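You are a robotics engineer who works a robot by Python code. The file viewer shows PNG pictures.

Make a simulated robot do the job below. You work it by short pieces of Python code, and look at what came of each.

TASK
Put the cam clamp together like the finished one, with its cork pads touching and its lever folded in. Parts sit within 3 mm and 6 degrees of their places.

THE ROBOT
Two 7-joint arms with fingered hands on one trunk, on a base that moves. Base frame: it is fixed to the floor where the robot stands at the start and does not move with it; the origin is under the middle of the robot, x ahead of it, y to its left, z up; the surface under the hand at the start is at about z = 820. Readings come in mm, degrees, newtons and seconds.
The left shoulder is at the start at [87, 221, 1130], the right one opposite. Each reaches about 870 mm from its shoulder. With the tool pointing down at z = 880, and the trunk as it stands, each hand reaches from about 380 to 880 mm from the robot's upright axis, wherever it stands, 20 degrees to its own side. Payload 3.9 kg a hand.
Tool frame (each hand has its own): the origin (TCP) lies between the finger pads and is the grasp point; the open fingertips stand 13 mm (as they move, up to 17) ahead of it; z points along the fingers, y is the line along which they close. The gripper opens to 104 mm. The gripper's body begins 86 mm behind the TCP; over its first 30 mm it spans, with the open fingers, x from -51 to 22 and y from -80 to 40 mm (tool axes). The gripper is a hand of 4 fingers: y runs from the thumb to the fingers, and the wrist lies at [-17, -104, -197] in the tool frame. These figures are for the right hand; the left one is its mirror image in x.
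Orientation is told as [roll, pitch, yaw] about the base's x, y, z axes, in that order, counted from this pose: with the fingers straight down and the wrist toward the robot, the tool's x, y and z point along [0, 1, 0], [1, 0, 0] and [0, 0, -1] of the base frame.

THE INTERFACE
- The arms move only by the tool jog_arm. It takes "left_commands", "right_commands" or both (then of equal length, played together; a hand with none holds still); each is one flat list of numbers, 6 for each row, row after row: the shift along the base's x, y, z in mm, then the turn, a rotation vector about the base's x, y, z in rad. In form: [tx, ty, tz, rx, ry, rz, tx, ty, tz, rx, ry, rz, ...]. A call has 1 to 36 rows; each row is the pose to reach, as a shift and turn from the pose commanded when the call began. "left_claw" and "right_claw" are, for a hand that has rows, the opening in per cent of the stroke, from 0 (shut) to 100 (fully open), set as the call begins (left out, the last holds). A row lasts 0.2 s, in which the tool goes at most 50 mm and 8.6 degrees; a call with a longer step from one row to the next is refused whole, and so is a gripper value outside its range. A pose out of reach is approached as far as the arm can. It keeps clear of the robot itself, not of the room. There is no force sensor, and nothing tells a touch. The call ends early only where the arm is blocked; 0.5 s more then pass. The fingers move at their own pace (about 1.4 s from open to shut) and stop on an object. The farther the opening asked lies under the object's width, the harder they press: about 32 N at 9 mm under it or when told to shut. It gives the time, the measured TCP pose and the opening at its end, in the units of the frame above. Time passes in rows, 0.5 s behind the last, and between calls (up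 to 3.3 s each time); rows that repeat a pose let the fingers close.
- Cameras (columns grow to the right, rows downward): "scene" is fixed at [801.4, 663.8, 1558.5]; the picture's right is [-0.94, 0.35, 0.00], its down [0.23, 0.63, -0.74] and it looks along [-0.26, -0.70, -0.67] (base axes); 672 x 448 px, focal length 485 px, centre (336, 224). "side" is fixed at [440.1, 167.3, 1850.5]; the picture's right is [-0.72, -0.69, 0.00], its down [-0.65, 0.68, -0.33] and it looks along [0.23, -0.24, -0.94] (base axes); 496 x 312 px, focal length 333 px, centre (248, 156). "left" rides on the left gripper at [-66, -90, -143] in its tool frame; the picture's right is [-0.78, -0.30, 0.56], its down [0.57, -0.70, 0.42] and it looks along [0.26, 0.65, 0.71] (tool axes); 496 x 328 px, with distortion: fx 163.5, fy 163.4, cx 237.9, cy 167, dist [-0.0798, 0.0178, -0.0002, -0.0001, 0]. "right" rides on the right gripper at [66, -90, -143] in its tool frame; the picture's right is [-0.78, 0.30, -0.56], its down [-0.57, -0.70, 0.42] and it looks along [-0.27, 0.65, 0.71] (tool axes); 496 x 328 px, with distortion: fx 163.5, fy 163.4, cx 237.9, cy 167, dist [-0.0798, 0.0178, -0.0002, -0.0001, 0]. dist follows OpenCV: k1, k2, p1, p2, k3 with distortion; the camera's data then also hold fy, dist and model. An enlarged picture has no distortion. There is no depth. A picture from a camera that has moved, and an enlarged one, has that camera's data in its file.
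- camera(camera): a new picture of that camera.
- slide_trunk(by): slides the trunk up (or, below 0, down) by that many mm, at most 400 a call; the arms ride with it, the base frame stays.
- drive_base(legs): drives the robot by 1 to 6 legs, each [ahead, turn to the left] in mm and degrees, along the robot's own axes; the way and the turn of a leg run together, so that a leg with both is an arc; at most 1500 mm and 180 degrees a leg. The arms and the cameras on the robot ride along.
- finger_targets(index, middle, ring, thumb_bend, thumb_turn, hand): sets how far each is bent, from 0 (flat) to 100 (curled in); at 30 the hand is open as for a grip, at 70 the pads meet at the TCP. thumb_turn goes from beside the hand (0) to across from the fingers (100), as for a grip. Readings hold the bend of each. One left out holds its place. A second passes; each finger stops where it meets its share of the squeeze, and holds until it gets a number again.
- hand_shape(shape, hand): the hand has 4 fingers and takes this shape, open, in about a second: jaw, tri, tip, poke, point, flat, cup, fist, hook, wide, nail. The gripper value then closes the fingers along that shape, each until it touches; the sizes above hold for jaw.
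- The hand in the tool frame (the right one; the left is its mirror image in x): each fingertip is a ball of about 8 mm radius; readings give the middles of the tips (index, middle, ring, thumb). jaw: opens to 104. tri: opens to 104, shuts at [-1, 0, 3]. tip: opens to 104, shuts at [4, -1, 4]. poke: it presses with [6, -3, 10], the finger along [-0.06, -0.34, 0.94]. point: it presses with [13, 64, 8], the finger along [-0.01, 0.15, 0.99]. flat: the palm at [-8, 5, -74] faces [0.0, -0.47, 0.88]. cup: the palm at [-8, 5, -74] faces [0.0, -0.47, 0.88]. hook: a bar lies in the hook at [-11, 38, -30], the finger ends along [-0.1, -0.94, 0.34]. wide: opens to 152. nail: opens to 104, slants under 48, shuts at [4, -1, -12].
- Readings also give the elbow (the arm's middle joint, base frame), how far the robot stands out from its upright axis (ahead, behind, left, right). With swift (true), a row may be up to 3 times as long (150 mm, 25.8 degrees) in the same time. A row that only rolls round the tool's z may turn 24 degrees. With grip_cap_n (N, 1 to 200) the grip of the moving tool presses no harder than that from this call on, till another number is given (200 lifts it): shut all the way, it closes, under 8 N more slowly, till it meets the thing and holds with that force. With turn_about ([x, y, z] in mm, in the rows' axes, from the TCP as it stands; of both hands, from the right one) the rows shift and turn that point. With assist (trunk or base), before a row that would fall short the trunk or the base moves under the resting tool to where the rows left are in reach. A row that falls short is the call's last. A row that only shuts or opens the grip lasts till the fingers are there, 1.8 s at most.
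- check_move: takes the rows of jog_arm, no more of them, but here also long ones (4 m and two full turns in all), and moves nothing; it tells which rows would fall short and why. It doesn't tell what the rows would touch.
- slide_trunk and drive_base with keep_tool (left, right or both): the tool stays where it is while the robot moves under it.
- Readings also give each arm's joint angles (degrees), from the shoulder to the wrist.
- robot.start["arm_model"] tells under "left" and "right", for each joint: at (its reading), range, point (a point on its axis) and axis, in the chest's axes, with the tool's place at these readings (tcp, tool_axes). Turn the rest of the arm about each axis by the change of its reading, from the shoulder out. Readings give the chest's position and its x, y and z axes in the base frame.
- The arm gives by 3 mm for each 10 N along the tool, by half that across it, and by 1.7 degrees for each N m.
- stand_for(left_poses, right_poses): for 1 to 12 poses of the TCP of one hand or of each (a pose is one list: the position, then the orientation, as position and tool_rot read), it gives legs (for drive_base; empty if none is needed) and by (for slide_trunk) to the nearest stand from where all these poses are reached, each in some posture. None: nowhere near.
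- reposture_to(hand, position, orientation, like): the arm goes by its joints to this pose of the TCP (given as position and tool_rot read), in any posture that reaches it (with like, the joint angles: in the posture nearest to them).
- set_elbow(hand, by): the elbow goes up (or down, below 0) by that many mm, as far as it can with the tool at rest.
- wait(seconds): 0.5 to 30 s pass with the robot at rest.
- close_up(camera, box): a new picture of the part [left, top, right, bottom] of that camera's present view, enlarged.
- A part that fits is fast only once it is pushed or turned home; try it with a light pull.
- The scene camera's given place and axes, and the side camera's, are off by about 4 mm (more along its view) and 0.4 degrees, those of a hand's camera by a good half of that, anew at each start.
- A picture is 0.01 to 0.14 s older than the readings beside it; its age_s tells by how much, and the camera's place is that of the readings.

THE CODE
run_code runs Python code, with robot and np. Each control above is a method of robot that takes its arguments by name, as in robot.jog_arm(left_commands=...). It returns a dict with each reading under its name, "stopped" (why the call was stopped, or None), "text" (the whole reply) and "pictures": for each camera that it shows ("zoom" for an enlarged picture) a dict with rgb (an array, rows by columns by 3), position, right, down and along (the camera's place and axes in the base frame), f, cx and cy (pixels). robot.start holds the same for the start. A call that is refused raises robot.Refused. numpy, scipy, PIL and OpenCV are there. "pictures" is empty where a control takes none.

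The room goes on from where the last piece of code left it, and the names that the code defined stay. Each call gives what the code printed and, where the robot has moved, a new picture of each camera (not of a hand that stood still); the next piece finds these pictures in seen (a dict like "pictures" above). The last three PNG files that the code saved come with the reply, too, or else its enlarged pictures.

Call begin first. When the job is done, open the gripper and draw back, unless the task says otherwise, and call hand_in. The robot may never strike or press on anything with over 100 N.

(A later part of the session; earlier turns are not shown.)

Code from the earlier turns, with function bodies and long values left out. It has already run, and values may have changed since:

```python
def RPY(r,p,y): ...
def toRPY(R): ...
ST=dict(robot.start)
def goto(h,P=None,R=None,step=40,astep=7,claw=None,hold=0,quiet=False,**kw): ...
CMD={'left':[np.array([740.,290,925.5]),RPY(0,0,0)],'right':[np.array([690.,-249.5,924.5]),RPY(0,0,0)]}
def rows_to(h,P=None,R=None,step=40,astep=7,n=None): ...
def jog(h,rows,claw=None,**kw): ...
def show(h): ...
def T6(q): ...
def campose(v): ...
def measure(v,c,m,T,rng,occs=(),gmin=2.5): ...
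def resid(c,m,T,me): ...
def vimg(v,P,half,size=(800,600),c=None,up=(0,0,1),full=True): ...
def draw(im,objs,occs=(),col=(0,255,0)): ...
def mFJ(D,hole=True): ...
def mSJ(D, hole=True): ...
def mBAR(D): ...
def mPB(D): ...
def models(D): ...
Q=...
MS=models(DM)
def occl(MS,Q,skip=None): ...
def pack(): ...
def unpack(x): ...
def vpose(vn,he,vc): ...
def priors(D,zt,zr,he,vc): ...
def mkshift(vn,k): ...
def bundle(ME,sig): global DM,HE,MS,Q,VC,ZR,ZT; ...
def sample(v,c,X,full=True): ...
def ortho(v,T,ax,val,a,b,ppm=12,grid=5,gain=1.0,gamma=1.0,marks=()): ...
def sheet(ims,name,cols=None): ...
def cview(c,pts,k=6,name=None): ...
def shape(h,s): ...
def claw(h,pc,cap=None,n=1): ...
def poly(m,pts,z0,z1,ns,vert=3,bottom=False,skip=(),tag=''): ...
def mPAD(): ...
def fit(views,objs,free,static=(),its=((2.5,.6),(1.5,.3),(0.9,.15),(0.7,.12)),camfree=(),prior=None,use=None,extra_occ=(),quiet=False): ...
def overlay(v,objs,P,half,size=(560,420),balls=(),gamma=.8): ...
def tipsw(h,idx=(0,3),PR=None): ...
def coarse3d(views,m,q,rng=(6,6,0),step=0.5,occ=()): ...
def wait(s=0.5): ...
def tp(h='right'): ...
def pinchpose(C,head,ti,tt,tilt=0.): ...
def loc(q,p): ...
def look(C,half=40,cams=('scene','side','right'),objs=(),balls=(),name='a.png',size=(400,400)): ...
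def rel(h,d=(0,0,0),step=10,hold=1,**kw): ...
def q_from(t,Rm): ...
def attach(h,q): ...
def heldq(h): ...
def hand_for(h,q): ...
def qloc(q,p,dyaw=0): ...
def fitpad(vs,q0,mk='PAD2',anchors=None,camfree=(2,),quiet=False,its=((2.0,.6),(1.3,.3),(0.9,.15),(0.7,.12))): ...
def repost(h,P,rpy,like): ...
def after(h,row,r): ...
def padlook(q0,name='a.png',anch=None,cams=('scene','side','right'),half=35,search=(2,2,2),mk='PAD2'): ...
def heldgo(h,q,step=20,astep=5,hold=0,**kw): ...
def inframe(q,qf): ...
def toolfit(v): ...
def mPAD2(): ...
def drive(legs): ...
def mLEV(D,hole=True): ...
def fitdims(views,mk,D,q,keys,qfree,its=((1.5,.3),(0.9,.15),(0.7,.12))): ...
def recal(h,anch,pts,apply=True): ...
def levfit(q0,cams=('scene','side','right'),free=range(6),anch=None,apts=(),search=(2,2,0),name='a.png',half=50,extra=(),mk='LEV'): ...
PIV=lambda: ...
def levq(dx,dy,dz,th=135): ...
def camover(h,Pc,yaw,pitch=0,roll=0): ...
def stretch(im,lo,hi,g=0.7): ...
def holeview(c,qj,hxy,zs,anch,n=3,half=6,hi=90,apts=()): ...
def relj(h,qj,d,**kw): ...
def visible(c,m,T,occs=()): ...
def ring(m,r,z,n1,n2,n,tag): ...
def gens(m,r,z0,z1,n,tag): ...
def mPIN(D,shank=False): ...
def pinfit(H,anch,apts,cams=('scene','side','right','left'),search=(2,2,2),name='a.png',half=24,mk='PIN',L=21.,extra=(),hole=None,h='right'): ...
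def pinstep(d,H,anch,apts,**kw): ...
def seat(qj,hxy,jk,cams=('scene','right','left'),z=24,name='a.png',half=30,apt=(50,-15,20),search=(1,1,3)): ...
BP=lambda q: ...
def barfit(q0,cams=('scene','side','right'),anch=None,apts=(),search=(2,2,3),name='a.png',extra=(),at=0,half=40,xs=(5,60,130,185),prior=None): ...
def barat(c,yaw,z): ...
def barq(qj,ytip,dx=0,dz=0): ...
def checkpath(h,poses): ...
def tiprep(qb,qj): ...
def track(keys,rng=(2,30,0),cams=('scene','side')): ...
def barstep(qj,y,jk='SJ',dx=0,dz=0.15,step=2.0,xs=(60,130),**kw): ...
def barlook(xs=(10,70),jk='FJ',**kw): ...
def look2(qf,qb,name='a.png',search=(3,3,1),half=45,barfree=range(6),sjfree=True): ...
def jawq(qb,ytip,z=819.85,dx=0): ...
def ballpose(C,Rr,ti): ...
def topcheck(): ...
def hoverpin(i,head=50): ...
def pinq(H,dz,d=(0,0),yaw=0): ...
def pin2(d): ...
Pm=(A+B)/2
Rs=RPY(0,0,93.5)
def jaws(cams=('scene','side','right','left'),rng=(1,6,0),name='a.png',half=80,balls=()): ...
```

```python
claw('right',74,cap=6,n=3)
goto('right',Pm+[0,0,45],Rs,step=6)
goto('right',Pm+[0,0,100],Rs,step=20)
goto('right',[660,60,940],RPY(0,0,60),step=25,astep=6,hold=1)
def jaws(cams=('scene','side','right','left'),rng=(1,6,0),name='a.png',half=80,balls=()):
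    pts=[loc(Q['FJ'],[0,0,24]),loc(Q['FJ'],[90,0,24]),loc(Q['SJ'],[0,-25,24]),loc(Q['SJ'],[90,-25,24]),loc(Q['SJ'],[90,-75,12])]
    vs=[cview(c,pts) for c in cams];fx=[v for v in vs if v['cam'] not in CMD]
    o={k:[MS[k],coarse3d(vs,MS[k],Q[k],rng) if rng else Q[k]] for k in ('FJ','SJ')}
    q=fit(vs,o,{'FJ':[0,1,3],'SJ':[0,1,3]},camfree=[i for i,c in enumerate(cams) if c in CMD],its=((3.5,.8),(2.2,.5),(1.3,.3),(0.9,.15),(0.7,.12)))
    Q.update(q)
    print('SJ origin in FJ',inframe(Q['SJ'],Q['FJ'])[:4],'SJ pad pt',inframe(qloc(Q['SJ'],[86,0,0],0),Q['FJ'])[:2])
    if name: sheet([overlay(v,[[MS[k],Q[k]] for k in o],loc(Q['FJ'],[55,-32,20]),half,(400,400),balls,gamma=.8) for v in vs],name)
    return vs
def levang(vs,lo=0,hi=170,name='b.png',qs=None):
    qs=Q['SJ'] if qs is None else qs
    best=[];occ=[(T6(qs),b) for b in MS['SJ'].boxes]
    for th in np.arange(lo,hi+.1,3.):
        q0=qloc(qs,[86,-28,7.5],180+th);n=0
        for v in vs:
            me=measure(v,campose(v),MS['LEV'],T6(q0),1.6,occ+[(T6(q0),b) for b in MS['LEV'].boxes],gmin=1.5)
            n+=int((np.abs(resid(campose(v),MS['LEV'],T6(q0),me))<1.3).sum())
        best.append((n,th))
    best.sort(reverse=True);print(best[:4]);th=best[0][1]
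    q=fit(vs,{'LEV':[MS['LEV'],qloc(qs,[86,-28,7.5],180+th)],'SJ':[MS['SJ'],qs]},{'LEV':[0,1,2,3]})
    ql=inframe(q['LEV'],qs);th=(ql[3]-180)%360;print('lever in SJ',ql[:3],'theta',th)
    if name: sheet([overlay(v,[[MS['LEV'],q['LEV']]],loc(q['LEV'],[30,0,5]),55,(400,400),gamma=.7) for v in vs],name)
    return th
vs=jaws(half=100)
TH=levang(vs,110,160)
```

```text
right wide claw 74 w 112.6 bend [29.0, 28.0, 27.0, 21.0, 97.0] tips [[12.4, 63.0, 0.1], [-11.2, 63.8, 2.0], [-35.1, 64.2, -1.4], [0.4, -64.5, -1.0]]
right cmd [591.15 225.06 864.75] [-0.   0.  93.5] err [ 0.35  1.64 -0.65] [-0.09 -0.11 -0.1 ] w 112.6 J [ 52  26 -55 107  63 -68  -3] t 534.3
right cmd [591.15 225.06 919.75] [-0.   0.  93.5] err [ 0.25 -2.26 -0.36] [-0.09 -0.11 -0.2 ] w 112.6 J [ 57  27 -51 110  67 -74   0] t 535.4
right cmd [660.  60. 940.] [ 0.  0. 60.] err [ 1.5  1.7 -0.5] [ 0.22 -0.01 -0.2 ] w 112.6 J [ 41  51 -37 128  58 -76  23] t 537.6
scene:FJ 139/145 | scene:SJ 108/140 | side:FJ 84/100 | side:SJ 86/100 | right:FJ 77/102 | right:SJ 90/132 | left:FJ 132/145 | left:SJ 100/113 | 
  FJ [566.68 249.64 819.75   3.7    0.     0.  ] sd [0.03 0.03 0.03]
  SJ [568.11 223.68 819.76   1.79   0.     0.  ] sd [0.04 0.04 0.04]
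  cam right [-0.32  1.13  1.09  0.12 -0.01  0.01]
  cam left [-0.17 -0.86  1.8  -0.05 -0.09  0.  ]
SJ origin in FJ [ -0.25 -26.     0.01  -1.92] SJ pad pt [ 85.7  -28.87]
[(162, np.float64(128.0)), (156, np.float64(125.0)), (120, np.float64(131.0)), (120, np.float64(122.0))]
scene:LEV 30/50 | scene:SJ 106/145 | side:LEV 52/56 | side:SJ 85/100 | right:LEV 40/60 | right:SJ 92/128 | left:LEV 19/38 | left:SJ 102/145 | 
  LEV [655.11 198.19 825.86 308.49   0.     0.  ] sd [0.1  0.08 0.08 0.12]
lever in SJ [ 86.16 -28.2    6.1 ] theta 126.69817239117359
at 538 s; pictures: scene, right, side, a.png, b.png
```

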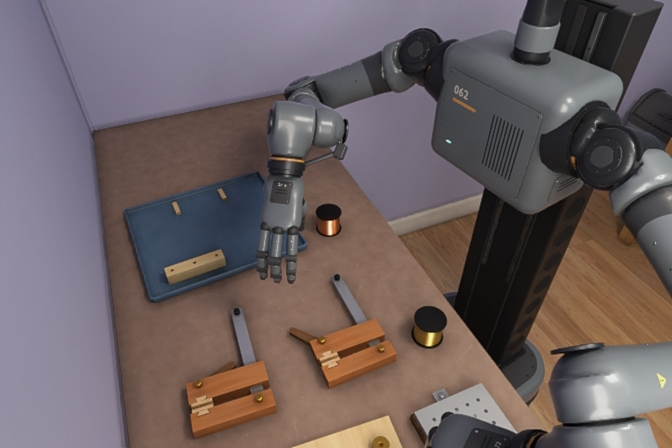

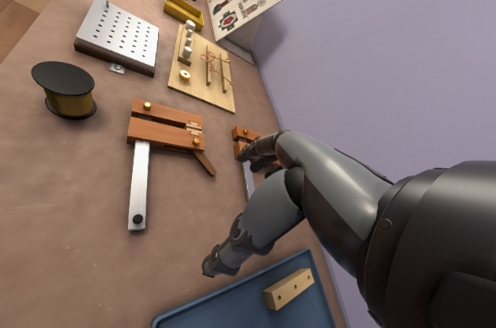

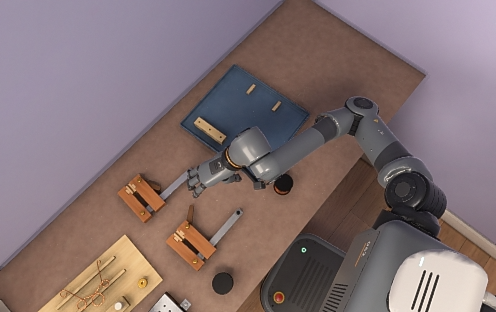

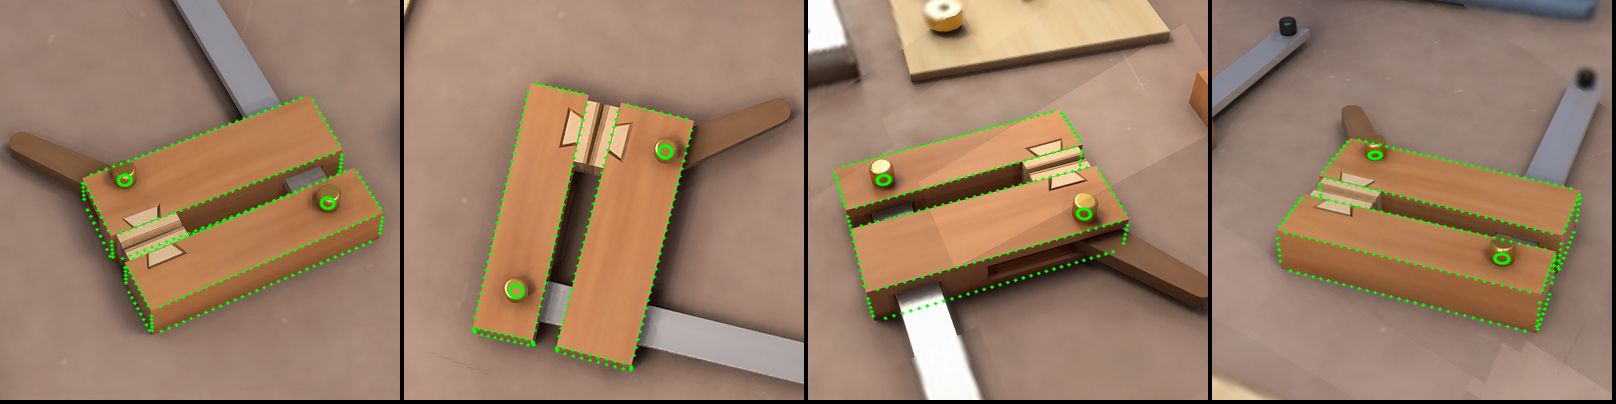

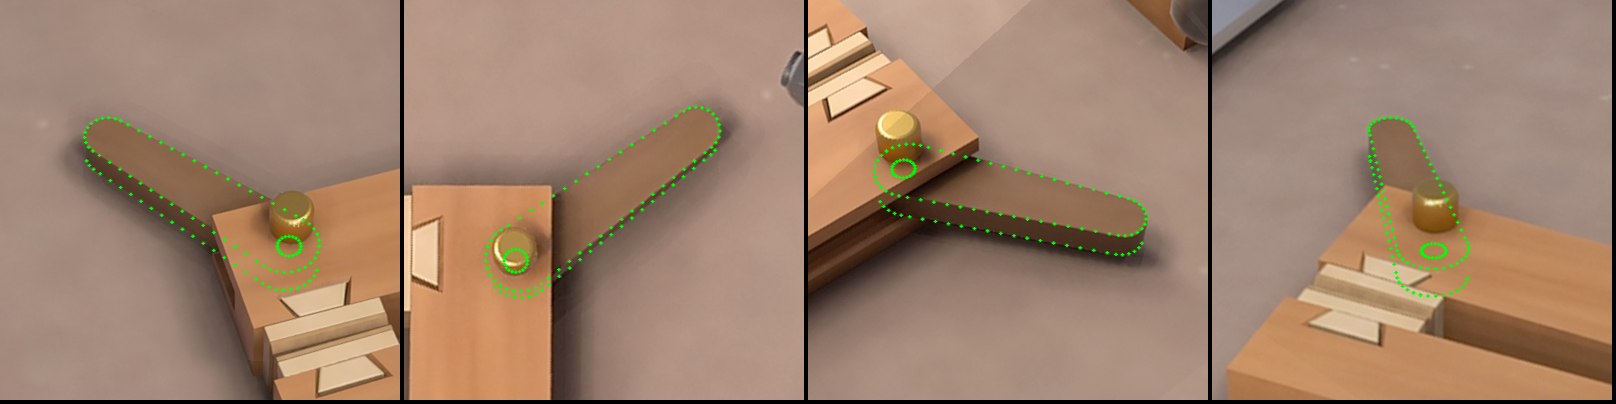

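```python
shape('right','poke');robot_r=wait(1.0) if 'wait' in globals() else None
print(ST['right_fingertips'],ST['right_bend'])
TI=np.array(ST['right_fingertips'][0],float)
Rp=RPY(0,0,45)
def levpt(th,r=50,d=14.7,z=12.):
    ps=np.radians(Q['SJ'][3]+180+th);u=np.array([np.cos(ps),np.sin(ps),0]);n=np.array([-np.sin(ps),np.cos(ps),0])
    return loc(Q['SJ'],[86,-28,z])+r*u+d*n
Cs=levpt(TH,d=24);print(Cs)
ok=checkpath('right',[(ballpose(Cs+[0,0,60],Rp,TI),Rp)]+[(ballpose(levpt(t),Rp,TI),Rp) for t in (126,100,75,50,23)])
if ok:
    goto('right',ballpose(Cs+[0,0,70],Rp,TI),Rp,step=25,astep=6)
    goto('right',ballpose(Cs+[0,0,20],Rp,TI),Rp,step=12)
    goto('right',ballpose(Cs+[0,0,3],Rp,TI),Rp,step=5,hold=1)
    print(ST['right_fingertips'])
    vs=[cview(c,[Cs,loc(Q['SJ'],[86,-28,20])]) for c in ('scene','side','right','left')]
    sheet([overlay(v,[[MS['LEV'],levq(0,0,-1.4,TH)],[MS['SJ'],Q['SJ']]],Cs+[-10,0,5],50,(400,400),tipsw('right',(0,)),gamma=.8) for v in vs],'a.png')
```

```text
[[6.3, -10.1, -0.6], [-11.4, -3.1, -46.3], [-30.3, -6.7, -54.2], [16.4, -2.0, -34.8]] [74.0, 93.0, 95.0, 100.0, 86.0]
[704.85 174.18 831.76]
every row is in reach
right fingertips at the last pose, as now bent (base frame): [[616.0, 164.0, 832.0], [633.0, 157.0, 877.0], [644.0, 141.0, 885.0], [614.0, 178.0, 866.0]]
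right cmd [716.44 176.87 901.16] [ 0.  0. 45.] err [-1.74  1.43  1.14] [0.21 0.21 0.  ] w 0.0 J [ 54  30 -52 103  40 -76  39] t 542.1
right cmd [716.44 176.87 851.16] [ 0.  0. 45.] err [-0.14  0.53 -0.26] [ 0.21  0.21 -0.  ] w 0.0 J [ 50  29 -55 100  36 -70  38] t 544.3
right cmd [716.44 176.87 834.16] [ 0.  0. 45.] err [0.56 1.13 0.24] [ 0.21  0.21 -0.  ] w 0.0 J [ 48  28 -56  99  34 -68  38] t 545.8
[[6.3, -10.1, -0.6], [-11.4, -3.1, -46.3], [-30.3, -6.7, -54.2], [16.4, -2.0, -34.8]]
at 546 s; pictures: scene, right, side, a.png
```

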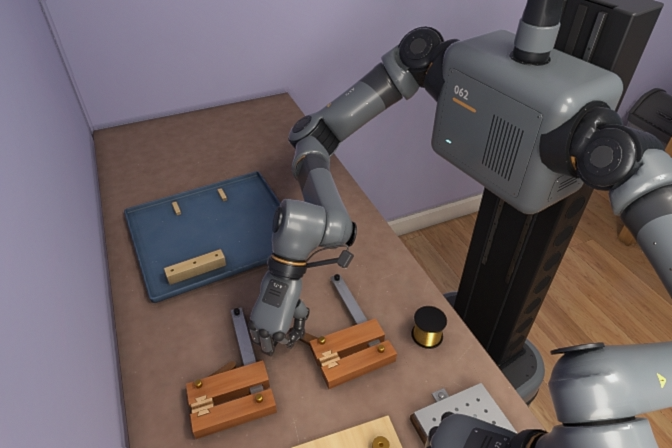

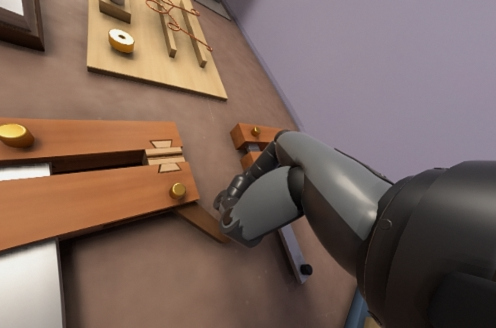

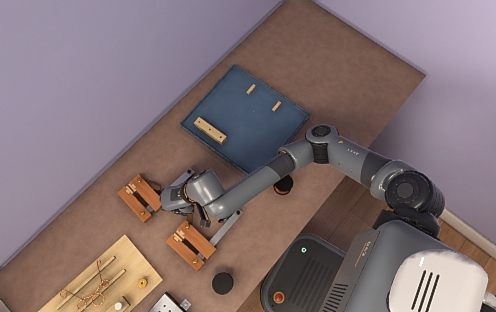

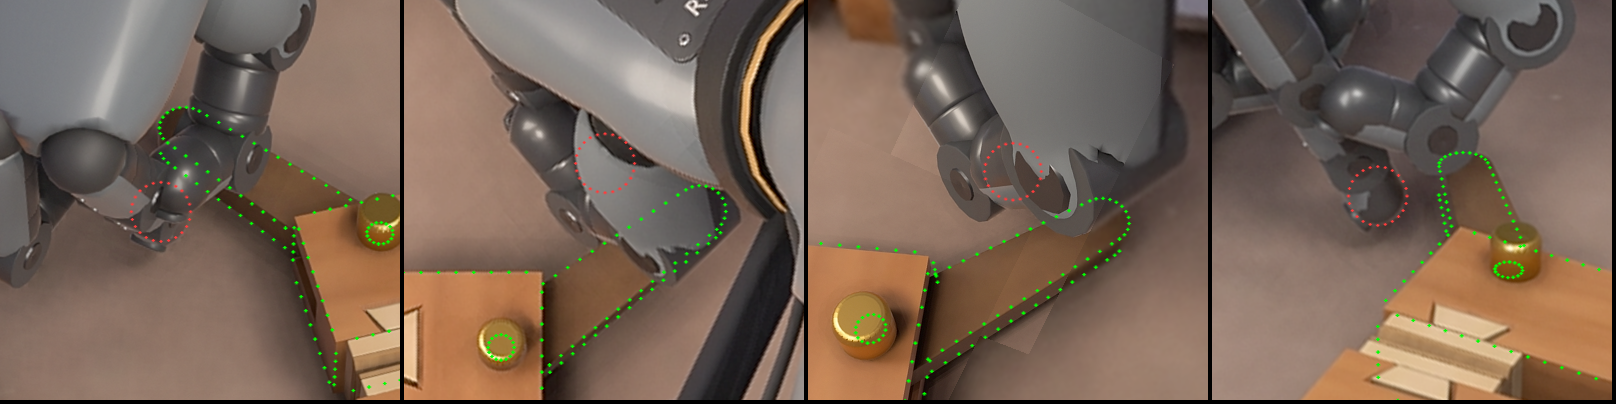

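```python
def arc(t0,t1,dt=4,hold=1,**kw):
    n=max(1,int(np.ceil(abs(t1-t0)/dt)))
    rows=[rows_to('right',ballpose(levpt(t,**kw),Rp,TI),Rp,n=1)[0] for t in np.linspace(t0,t1,n+1)[1:]]
    r=jog('right',rows+[rows[-1]]*hold);show('right');return r
goto('right',ballpose(levpt(TH,d=24,z=12.5),Rp,TI),Rp,step=3)
goto('right',ballpose(levpt(TH,d=15,z=12.5),Rp,TI),Rp,step=3)
arc(TH,70,z=12.5)
print(ST['right_fingertips'])
vs=jaws(half=100,rng=(2,2,0))
TH=levang(vs,50,100)
```

```text
right cmd [716.44 176.87 831.66] [ 0.  0. 45.] err [-1.04  0.03 -0.96] [ 0.21  0.21 -0.  ] w 0.0 J [ 48  28 -56  99  34 -68  38] t 546.5
right cmd [709.4  171.27 831.66] [ 0.  0. 45.] err [-1.3   0.93 -0.86] [ 0.21  0.21 -0.  ] w 0.0 J [ 48  30 -57 101  34 -68  40] t 547.8
right cmd [664.88 148.98 831.66] [ 0.  0. 45.] err [ 0.82  0.72 -0.36] [ 0.21  0.21 -0.  ] w 0.0 J [ 42  34 -57 112  30 -72  43] t 551.5
[[6.3, -10.1, -0.6], [-11.4, -3.1, -46.3], [-30.3, -6.7, -54.2], [16.4, -2.0, -34.8]]
scene:FJ 137/145 | scene:SJ 108/140 | side:FJ 83/100 | side:SJ 84/100 | right:FJ 80/105 | right:SJ 82/108 | left:FJ 130/145 | left:SJ 94/113 | 
  FJ [566.67 249.65 819.75   3.7    0.     0.  ] sd [0.03 0.03 0.04]
  SJ [568.13 223.69 819.76   1.76   0.     0.  ] sd [0.04 0.04 0.04]
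  cam right [ 1.31 -0.01  1.9  -0.03 -0.02 -0.01]
  cam left [-0.36 -0.02  1.85  0.01 -0.06 -0.01]
SJ origin in FJ [ -0.22 -26.     0.01  -1.94] SJ pad pt [ 85.73 -28.91]
[(176, np.float64(68.0)), (147, np.float64(71.0)), (136, np.float64(65.0)), (135, np.float64(92.0))]
scene:LEV 21/36 | scene:SJ 107/145 | side:LEV 31/58 | side:SJ 84/100 | right:LEV 33/57 | right:SJ 80/103 | left:LEV 30/41 | left:SJ 100/145 | 
  LEV [655.28 198.69 826.14 250.53   0.     0.  ] sd [0.12 0.17 0.12 0.15]
lever in SJ [ 86.34 -27.68   6.38] theta 68.7644900503534
at 552 s; pictures: scene, right, side, a.png, b.png
```

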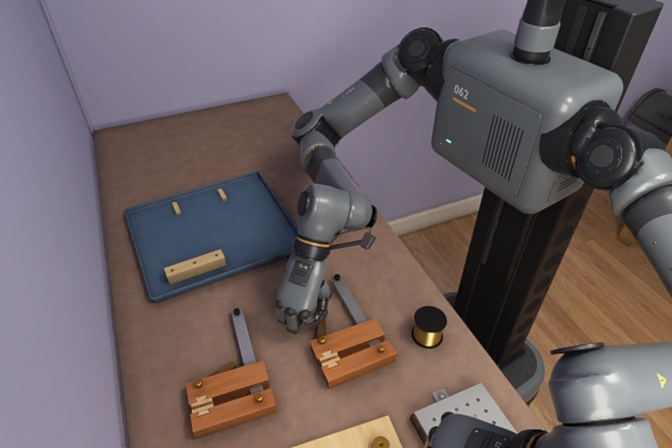

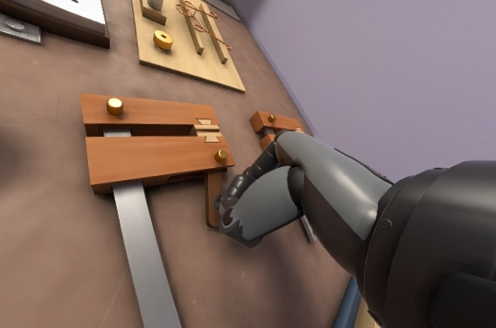

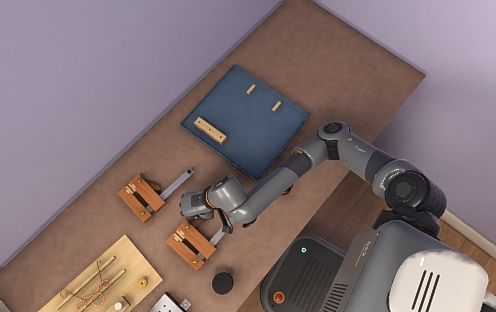

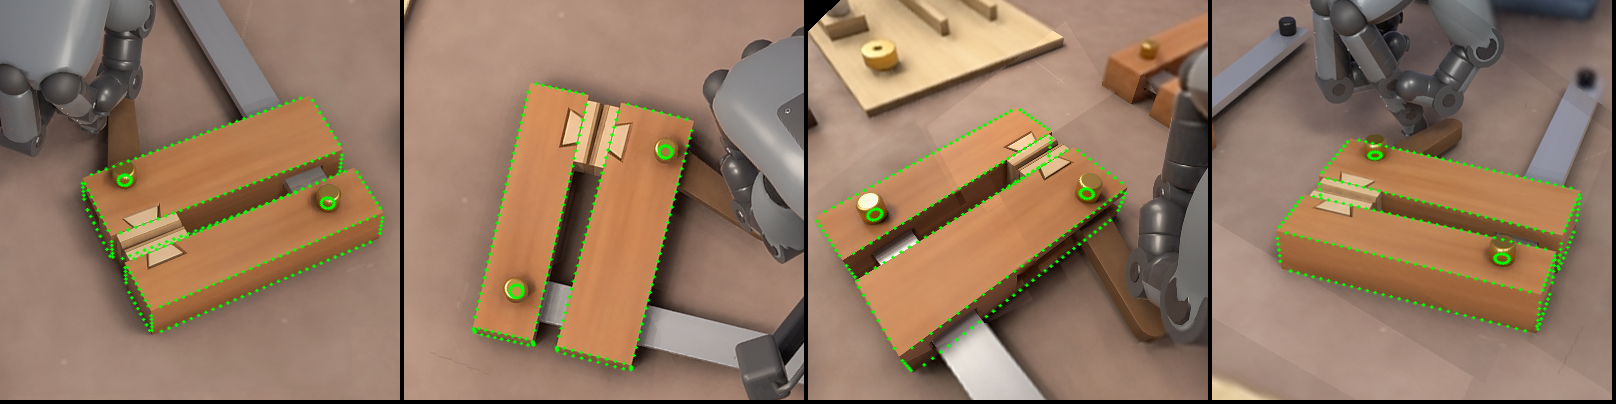

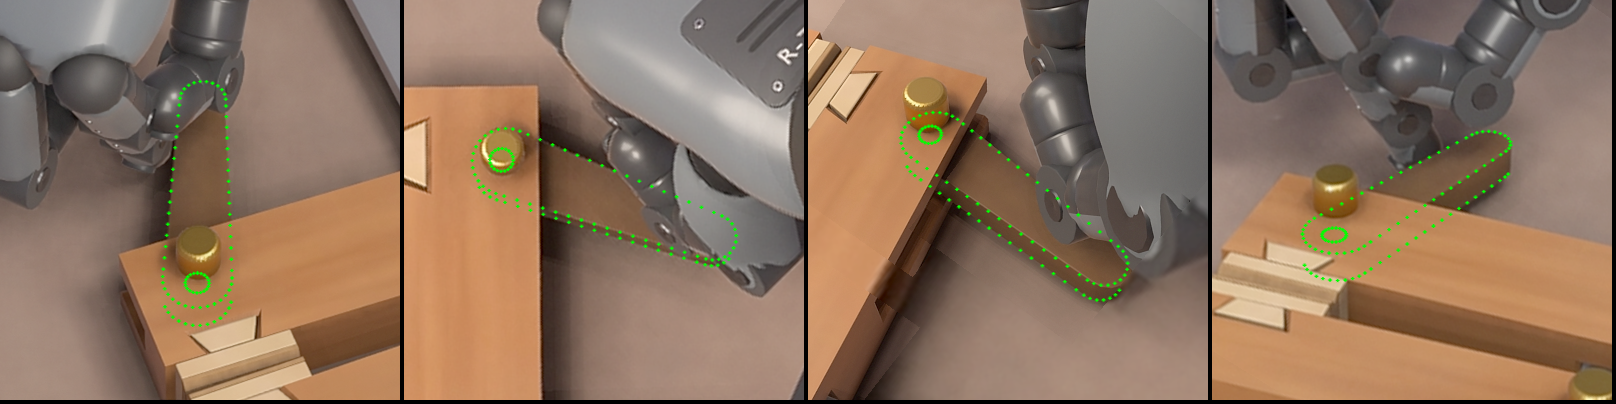

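```python
arc(70,37,z=12.5)
print(ST['right_fingertips'])
vs=jaws(half=100,rng=(2,2,0))
TH=levang(vs,20,60)
```

```text
right cmd [636.76 158.27 831.66] [ 0.  0. 45.] err [-0.26  0.53 -0.16] [ 0.21  0.21 -0.  ] w 0.0 J [ 41  32 -59 115  27 -75  46] t 554.0
[[6.3, -10.1, -0.6], [-11.4, -3.1, -46.3], [-30.3, -6.7, -54.2], [16.4, -2.0, -34.8]]
scene:FJ 137/145 | scene:SJ 107/140 | side:FJ 85/100 | side:SJ 81/100 | right:FJ 104/136 | right:SJ 111/137 | left:FJ 130/145 | left:SJ 99/113 | 
  FJ [566.67 249.65 819.75   3.71   0.     0.  ] sd [0.03 0.03 0.03]
  SJ [568.12 223.68 819.76   1.79   0.     0.  ] sd [0.04 0.04 0.04]
  cam right [ 1.32  0.27  0.85 -0.04  0.06  0.  ]
  cam left [-0.17 -0.69  1.83 -0.07 -0.09  0.03]
SJ origin in FJ [ -0.23 -26.01   0.01  -1.92] SJ pad pt [ 85.72 -28.9 ]
[(139, np.float64(47.0)), (138, np.float64(44.0)), (135, np.float64(35.0)), (129, np.float64(56.0))]
scene:LEV 13/42 | scene:SJ 106/145 | side:LEV 12/55 | side:SJ 80/100 | right:LEV 9/48 | right:SJ 109/131 | left:LEV 9/37 | left:SJ 103/145 | 
  LEV [653.94 198.11 826.42 228.28   0.     0.  ] sd [0.23 0.27 0.19 0.29]
lever in SJ [ 84.98 -28.23   6.66] theta 46.49114879561944
at 554 s; pictures: scene, right, side, a.png, b.png
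```

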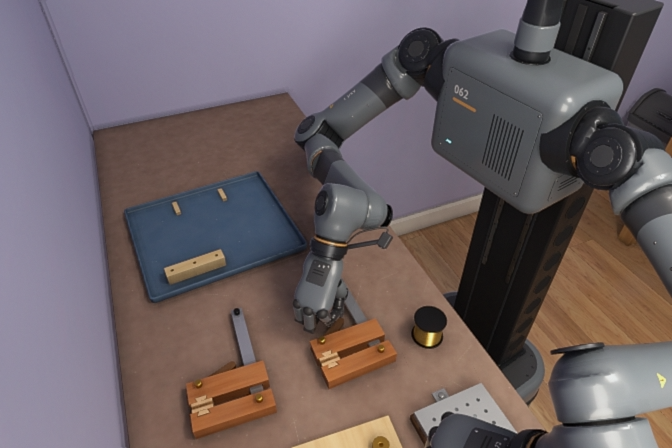

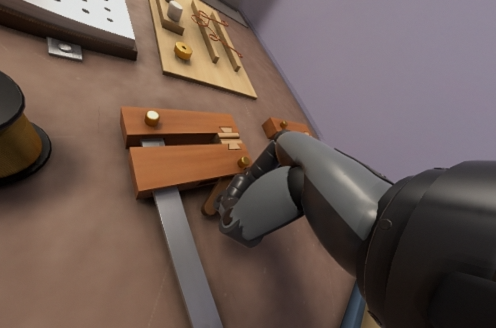

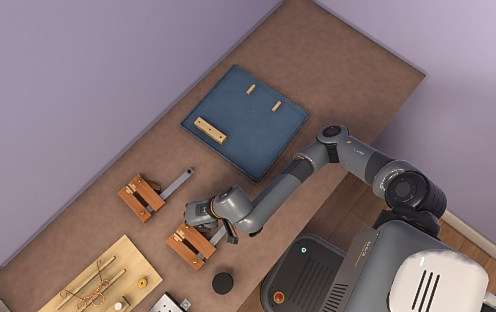

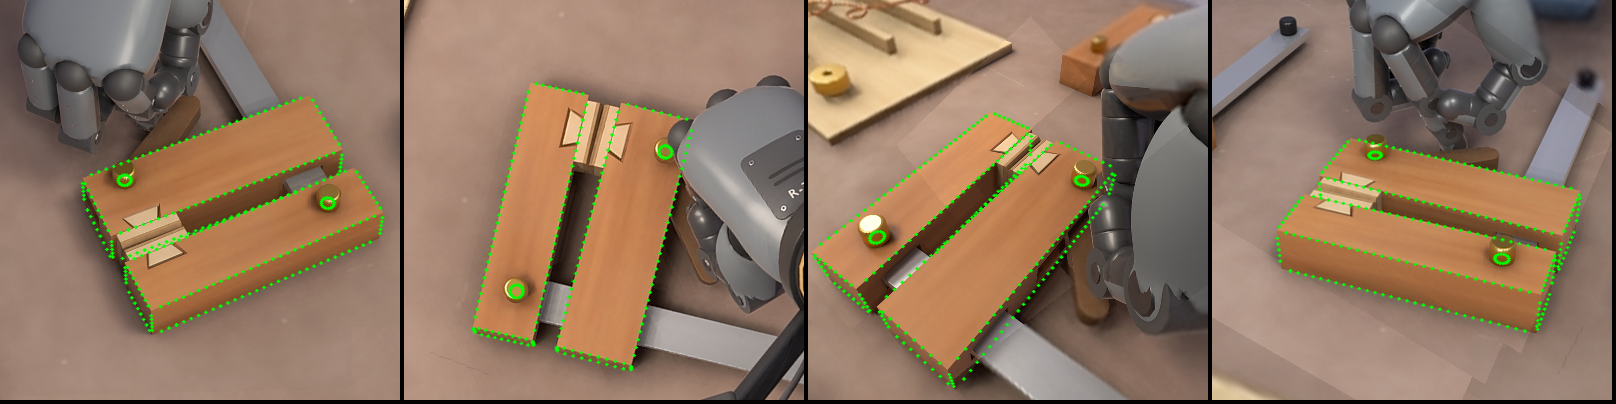

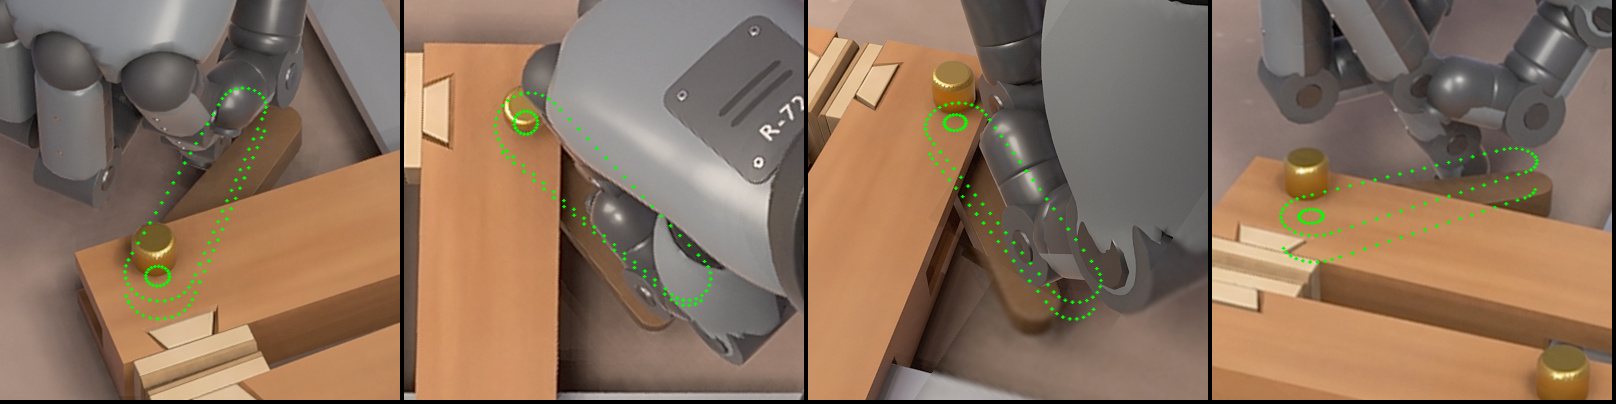

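```python
TH=levang(vs,32,38,name=None)
arc(37,26,dt=2.5,z=12.5)
print(ST['right_fingertips'])
vs=jaws(half=100,rng=(2,2,0))
TH=levang(vs,19,28)
```

```text
[(135, np.float64(35.0)), (112, np.float64(38.0)), (105, np.float64(32.0))]
scene:LEV 31/38 | scene:SJ 106/145 | side:LEV 31/53 | side:SJ 80/100 | right:LEV 10/26 | right:SJ 108/131 | left:LEV 24/28 | left:SJ 103/145 | 
  LEV [654.66 197.92 826.33 217.03   0.     0.  ] sd [0.12 0.13 0.11 0.18]
lever in SJ [ 85.69 -28.44   6.57] theta 35.24328904063964
right cmd [629.17 164.74 831.66] [ 0.  0. 45.] err [0.93 1.06 1.44] [ 0.21  0.21 -0.  ] w 0.0 J [ 41  31 -59 116  26 -76  47] t 555.7
[[6.3, -10.1, -0.6], [-11.4, -3.1, -46.3], [-30.3, -6.7, -54.2], [16.4, -2.0, -34.8]]
scene:FJ 136/145 | scene:SJ 105/140 | side:FJ 84/100 | side:SJ 73/100 | right:FJ 111/145 | right:SJ 97/141 | left:FJ 129/145 | left:SJ 96/113 | 
  FJ [566.67 249.65 819.75   3.72   0.     0.  ] sd [0.03 0.03 0.03]
  SJ [568.13 223.69 819.76   1.78   0.     0.  ] sd [0.04 0.04 0.04]
  cam right [ 0.13  0.33  1.24 -0.11 -0.05 -0.06]
  cam left [-0.1  -0.74  1.65 -0.09 -0.09  0.02]
SJ origin in FJ [ -0.23 -25.99   0.01  -1.94] SJ pad pt [ 85.73 -28.91]
[(97, np.float64(28.0)), (97, np.float64(22.0)), (90, np.float64(25.0)), (80, np.float64(19.0))]
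scene:LEV 8/33 | scene:SJ 103/145 | side:LEV 14/50 | side:SJ 75/100 | right:LEV 3/28 | right:SJ 95/135 | left:LEV 3/22 | left:SJ 99/145 | 
  LEV [652.21 198.87 825.12 213.37   0.     0.  ] sd [0.22 0.26 0.3  0.35]
lever in SJ [ 83.27 -27.42   5.36] theta 31.589407752509146
at 556 s; pictures: scene, right, side, a.png, b.png
```

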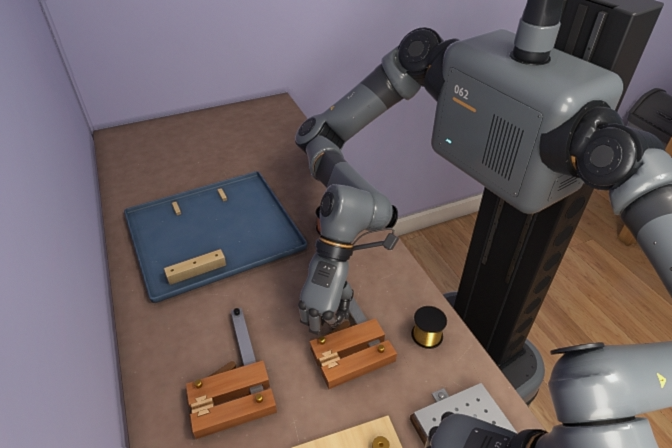

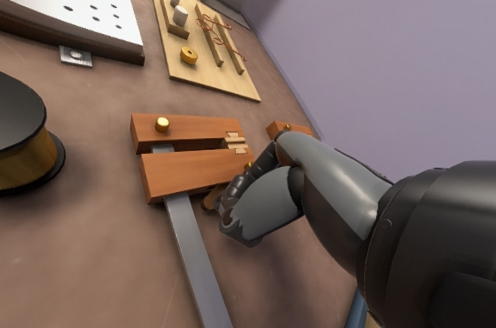

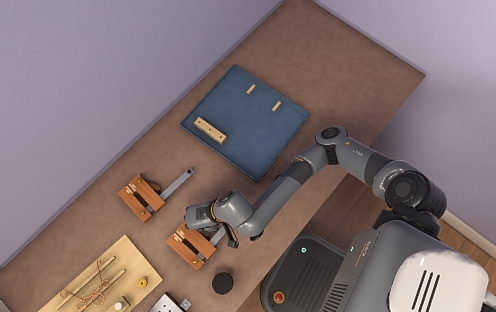

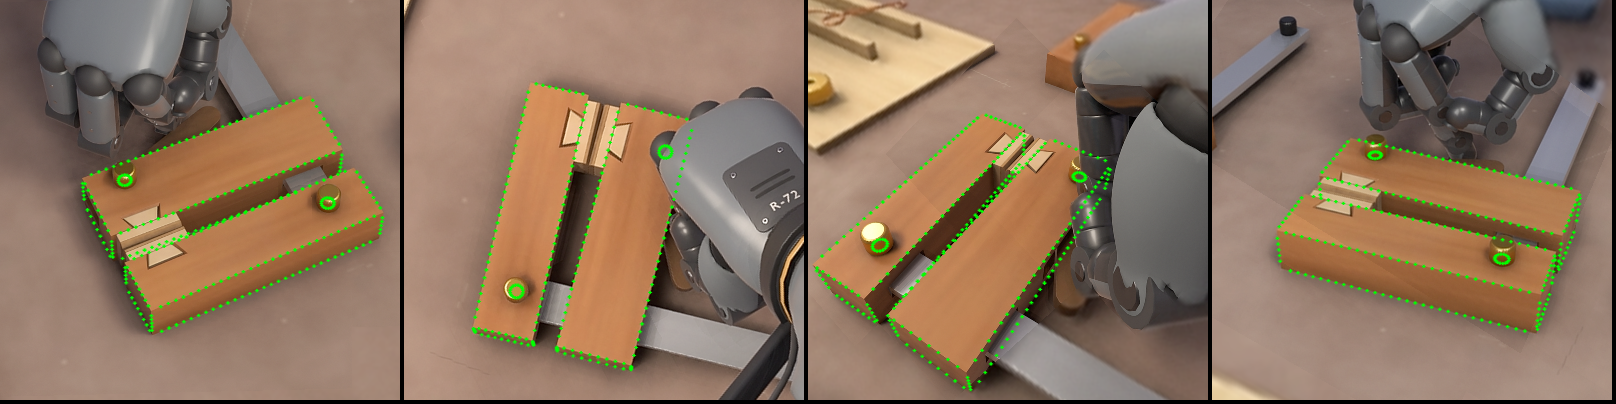

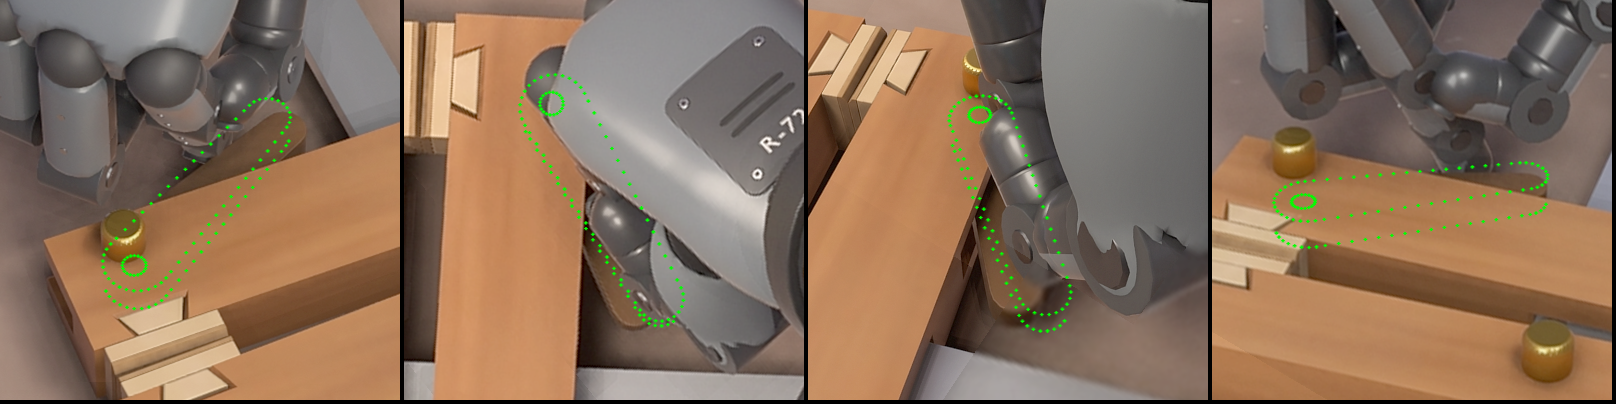

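```python
goto('right',ballpose(levpt(26,d=21,z=13),Rp,TI),Rp,step=3)
rel('right',[0,0,30],step=8,hold=0)
goto('right',[680,40,940],RPY(0,0,60),step=25,astep=6,hold=1)
vs=jaws(half=100,rng=None)
TH=levang(vs,21,27)
qs=np.r_[Q['SJf'],0,0]
vf=[cview(c,[loc(qs,[0,-25,24]),loc(qs,[90,-25,24]),loc(qs,[40,-50,12]),loc(qs,[90,30,24]),loc(qs,[0,30,24])]) for c in ('scene','side')]
qf=fit(vf,{'FJ':[MS['FJ'],np.r_[Q['FJf'],0,0]],'SJ':[MS['SJ'],qs]},{'FJ':[0,1,3],'SJ':[0,1,3]})
print('sample SJ in FJ',inframe(qf['SJ'],qf['FJ'])[:4])
THf=levang(vf,21,27,name='c.png',qs=qf['SJ'])
```

```text
right cmd [632.1  159.18 832.16] [ 0.  0. 45.] err [0.7  0.52 0.84] [ 0.07  0.21 -0.  ] w 0.0 J [ 41  32 -59 116  26 -75  47] t 556.8
right cmd [632.1  159.18 862.16] [ 0.  0. 45.] err [-0.3   0.72  0.24] [ 0.07  0.21 -0.  ] w 0.0 J [ 43  32 -56 118  29 -79  46] t 558.1
right cmd [680.  40. 940.] [ 0.  0. 60.] err [0.  1.3 2.1] [ 0.09 -0.05 -0.2 ] w 0.0 J [ 40  54 -35 126  62 -75  19] t 560.3
scene:FJ 135/145 | scene:SJ 108/140 | side:FJ 84/100 | side:SJ 82/100 | right:FJ 79/99 | right:SJ 93/132 | left:FJ 129/145 | left:SJ 102/113 | 
  FJ [566.66 249.64 819.75   3.72   0.     0.  ] sd [0.03 0.03 0.04]
  SJ [568.12 223.68 819.76   1.8    0.     0.  ] sd [0.04 0.04 0.04]
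  cam right [ 0.6   0.02  1.95 -0.11  0.16  0.18]
  cam left [ 0.03  0.05  1.99  0.01 -0.12  0.02]
SJ origin in FJ [ -0.23 -26.     0.01  -1.92] SJ pad pt [ 85.72 -28.88]
[(138, np.float64(24.0)), (104, np.float64(27.0)), (87, np.float64(21.0))]
scene:LEV 25/26 | scene:SJ 107/145 | side:LEV 33/41 | side:SJ 83/100 | right:LEV 52/57 | right:SJ 91/123 | left:LEV 10/18 | left:SJ 104/145 | 
  LEV [654.4  198.16 826.7  205.32   0.     0.  ] sd [0.08 0.12 0.07 0.15]
lever in SJ [ 85.43 -28.21   6.94] theta 23.521555503759146
scene:FJ 122/132 | scene:SJ 89/132 | side:FJ 109/145 | side:SJ 90/110 | 
  FJ [782.54 263.66 819.83  -1.19   0.     0.  ] sd [0.04 0.03 0.04]
  SJ [781.92 234.34 819.83  -1.16   0.     0.  ] sd [0.04 0.04 0.05]
sample SJ in FJ [ -0.02 -29.33   0.     0.02]
[(78, np.float64(24.0)), (62, np.float64(27.0)), (38, np.float64(21.0))]
scene:LEV 28/30 | scene:SJ 89/132 | side:LEV 43/49 | side:SJ 90/110 | 
  LEV [867.27 204.62 827.25 202.64   0.     0.  ] sd [0.1  0.15 0.14 0.19]
lever in SJ [ 85.94 -27.98   7.42] theta 23.80625640099572
at 560 s; pictures: scene, right, side, a.png, b.png, c.png
```

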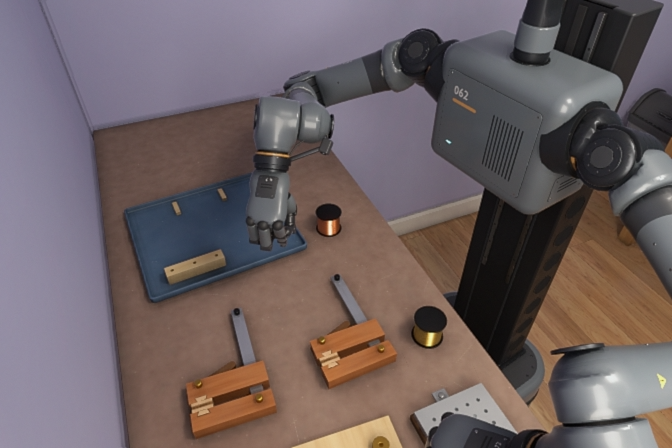

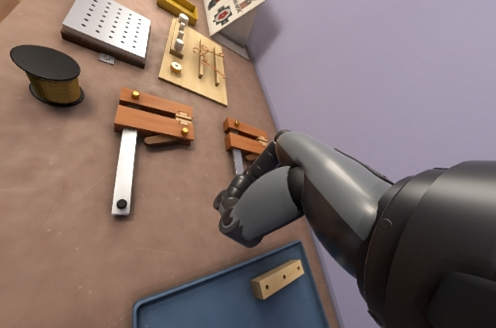

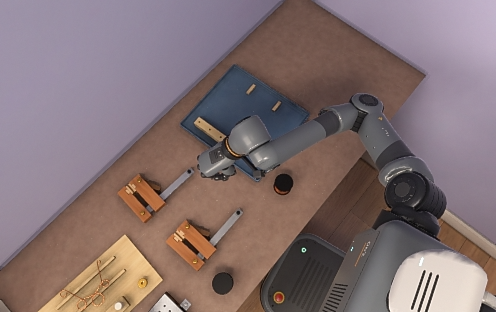

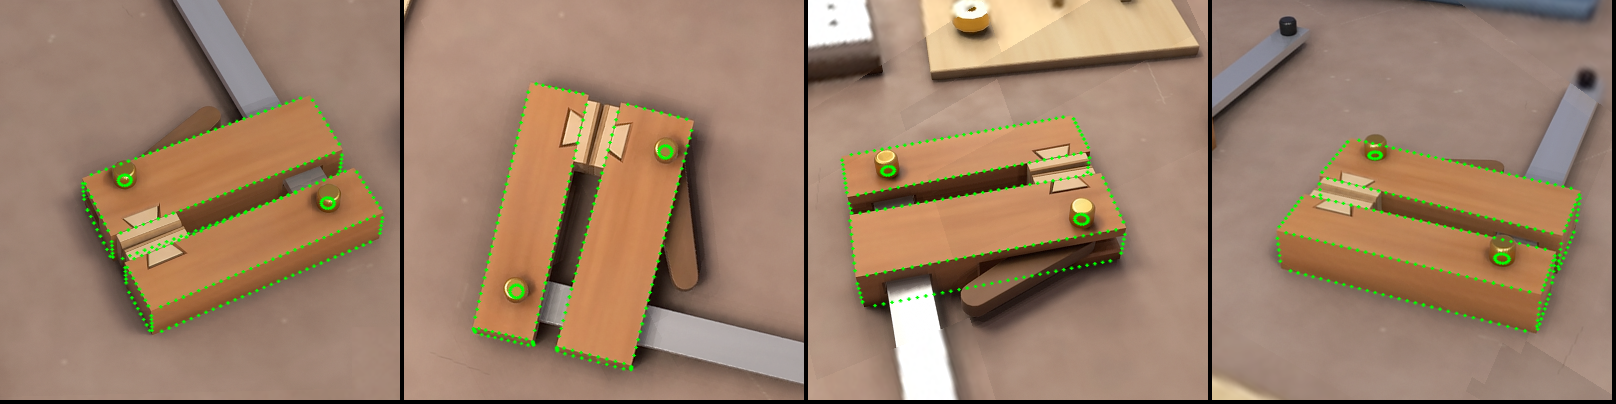

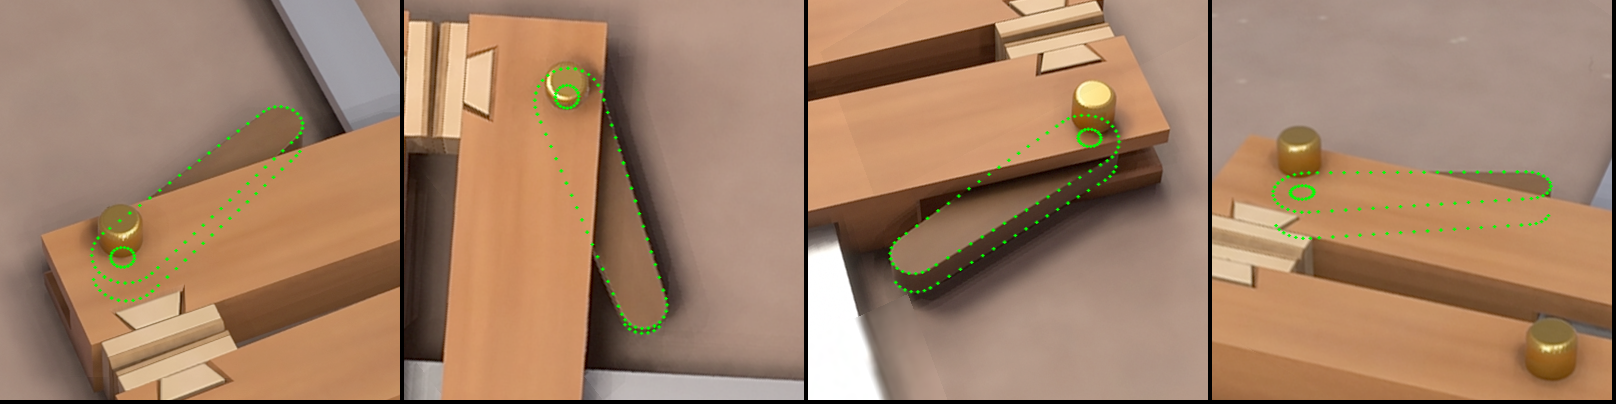

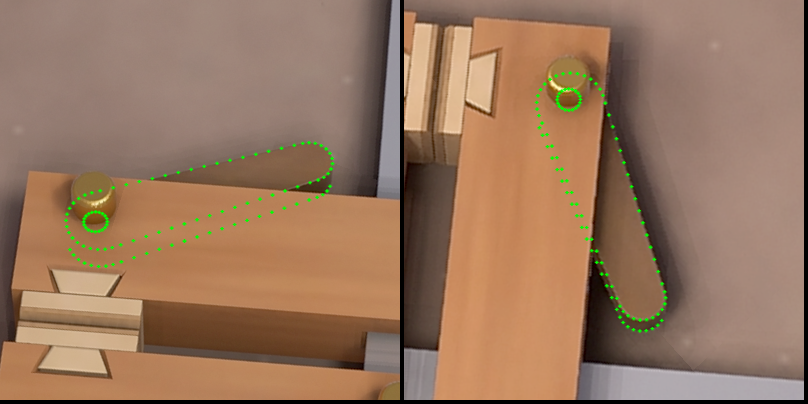

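```python
shape('right','tip');print(ST['right_fingertips'],ST['right_grip_width'])
claw('right',80,cap=5,n=4)
ti,tt=np.array(ST['right_fingertips'][0]),np.array(ST['right_fingertips'][3])
claw('right',100,cap=5,n=4)
A=loc(Q['FJ'],[92,17,18.5]);B=loc(Q['SJ'],[92,-38,18.5]);Cm=(A+B)/2
Pp,Rq=pinchpose(Cm,92.8,ti,tt);print(Pp,toRPY(Rq),np.linalg.norm(A-B))
print([np.round(inframe(np.r_[Pp+Rq@np.array(t),0,0,0],Q['FJ'])[:3],1) for t in ST['right_fingertips']])
ok=checkpath('right',[(Pp+[0,0,90],Rq),(Pp,Rq)])
if ok:
    goto('right',Pp+[0,0,90],Rq,step=25,astep=6)
    goto('right',Pp+[0,0,25],Rq,step=12,hold=1)
    vs=[cview(c,[A+[0,0,6],B+[0,0,6]]) for c in ('scene','side','right','left')]
    sheet([overlay(v,[[MS['FJ'],Q['FJ']],[MS['SJ'],Q['SJ']]],Cm+[0,0,10],80,(400,400),tipsw('right',(0,3)),gamma=.8) for v in vs],'a.png')
```

```text
[[12.1, 56.5, 4.0], [-11.4, -3.1, -46.3], [-30.3, -6.7, -54.2], [1.5, -57.3, 2.3]] 95.3
right tip claw 80 w 82.3 bend [39.0, 93.0, 95.0, 39.0, 98.0] tips [[10.8, 48.2, 4.0], [-11.4, -3.1, -46.3], [-30.3, -6.7, -54.2], [0.4, -50.2, 3.5]]
right tip claw 100 w 103.8 bend [31.0, 93.0, 95.0, 30.0, 98.0] tips [[11.8, 58.3, 2.8], [-11.6, -3.6, -46.4], [-30.3, -6.7, -54.2], [-0.3, -59.9, 0.5]]
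[664.99 230.84 842.01] [ 0.03 -0.29 86.77] 84.07358254547877
[array([92.2, 34.2, 19.8]), array([108. , -30.3,  68.6]), array([126.2, -35.7,  76.4]), array([ 89.9, -84.6,  21.5])]
every row is in reach
right fingertips at the last pose, as now bent (base frame): [[656.0, 290.0, 839.0], [676.0, 226.0, 888.0], [695.0, 222.0, 896.0], [661.0, 171.0, 841.0]]
right cmd [664.99 230.84 932.01] [ 0.03 -0.29 86.77] err [ 0.11  0.36 -0.61] [-0.08  0.07 -0.27] w 103.8 J [ 62  26 -49  97  69 -72  -2] t 566.8
right cmd [664.99 230.84 867.01] [ 0.03 -0.29 86.77] err [ 0.91  0.06 -1.51] [-0.08  0.07 -0.37] w 103.8 J [ 57  25 -53  94  65 -66  -5] t 568.3
at 568 s; pictures: scene, right, side, a.png
```

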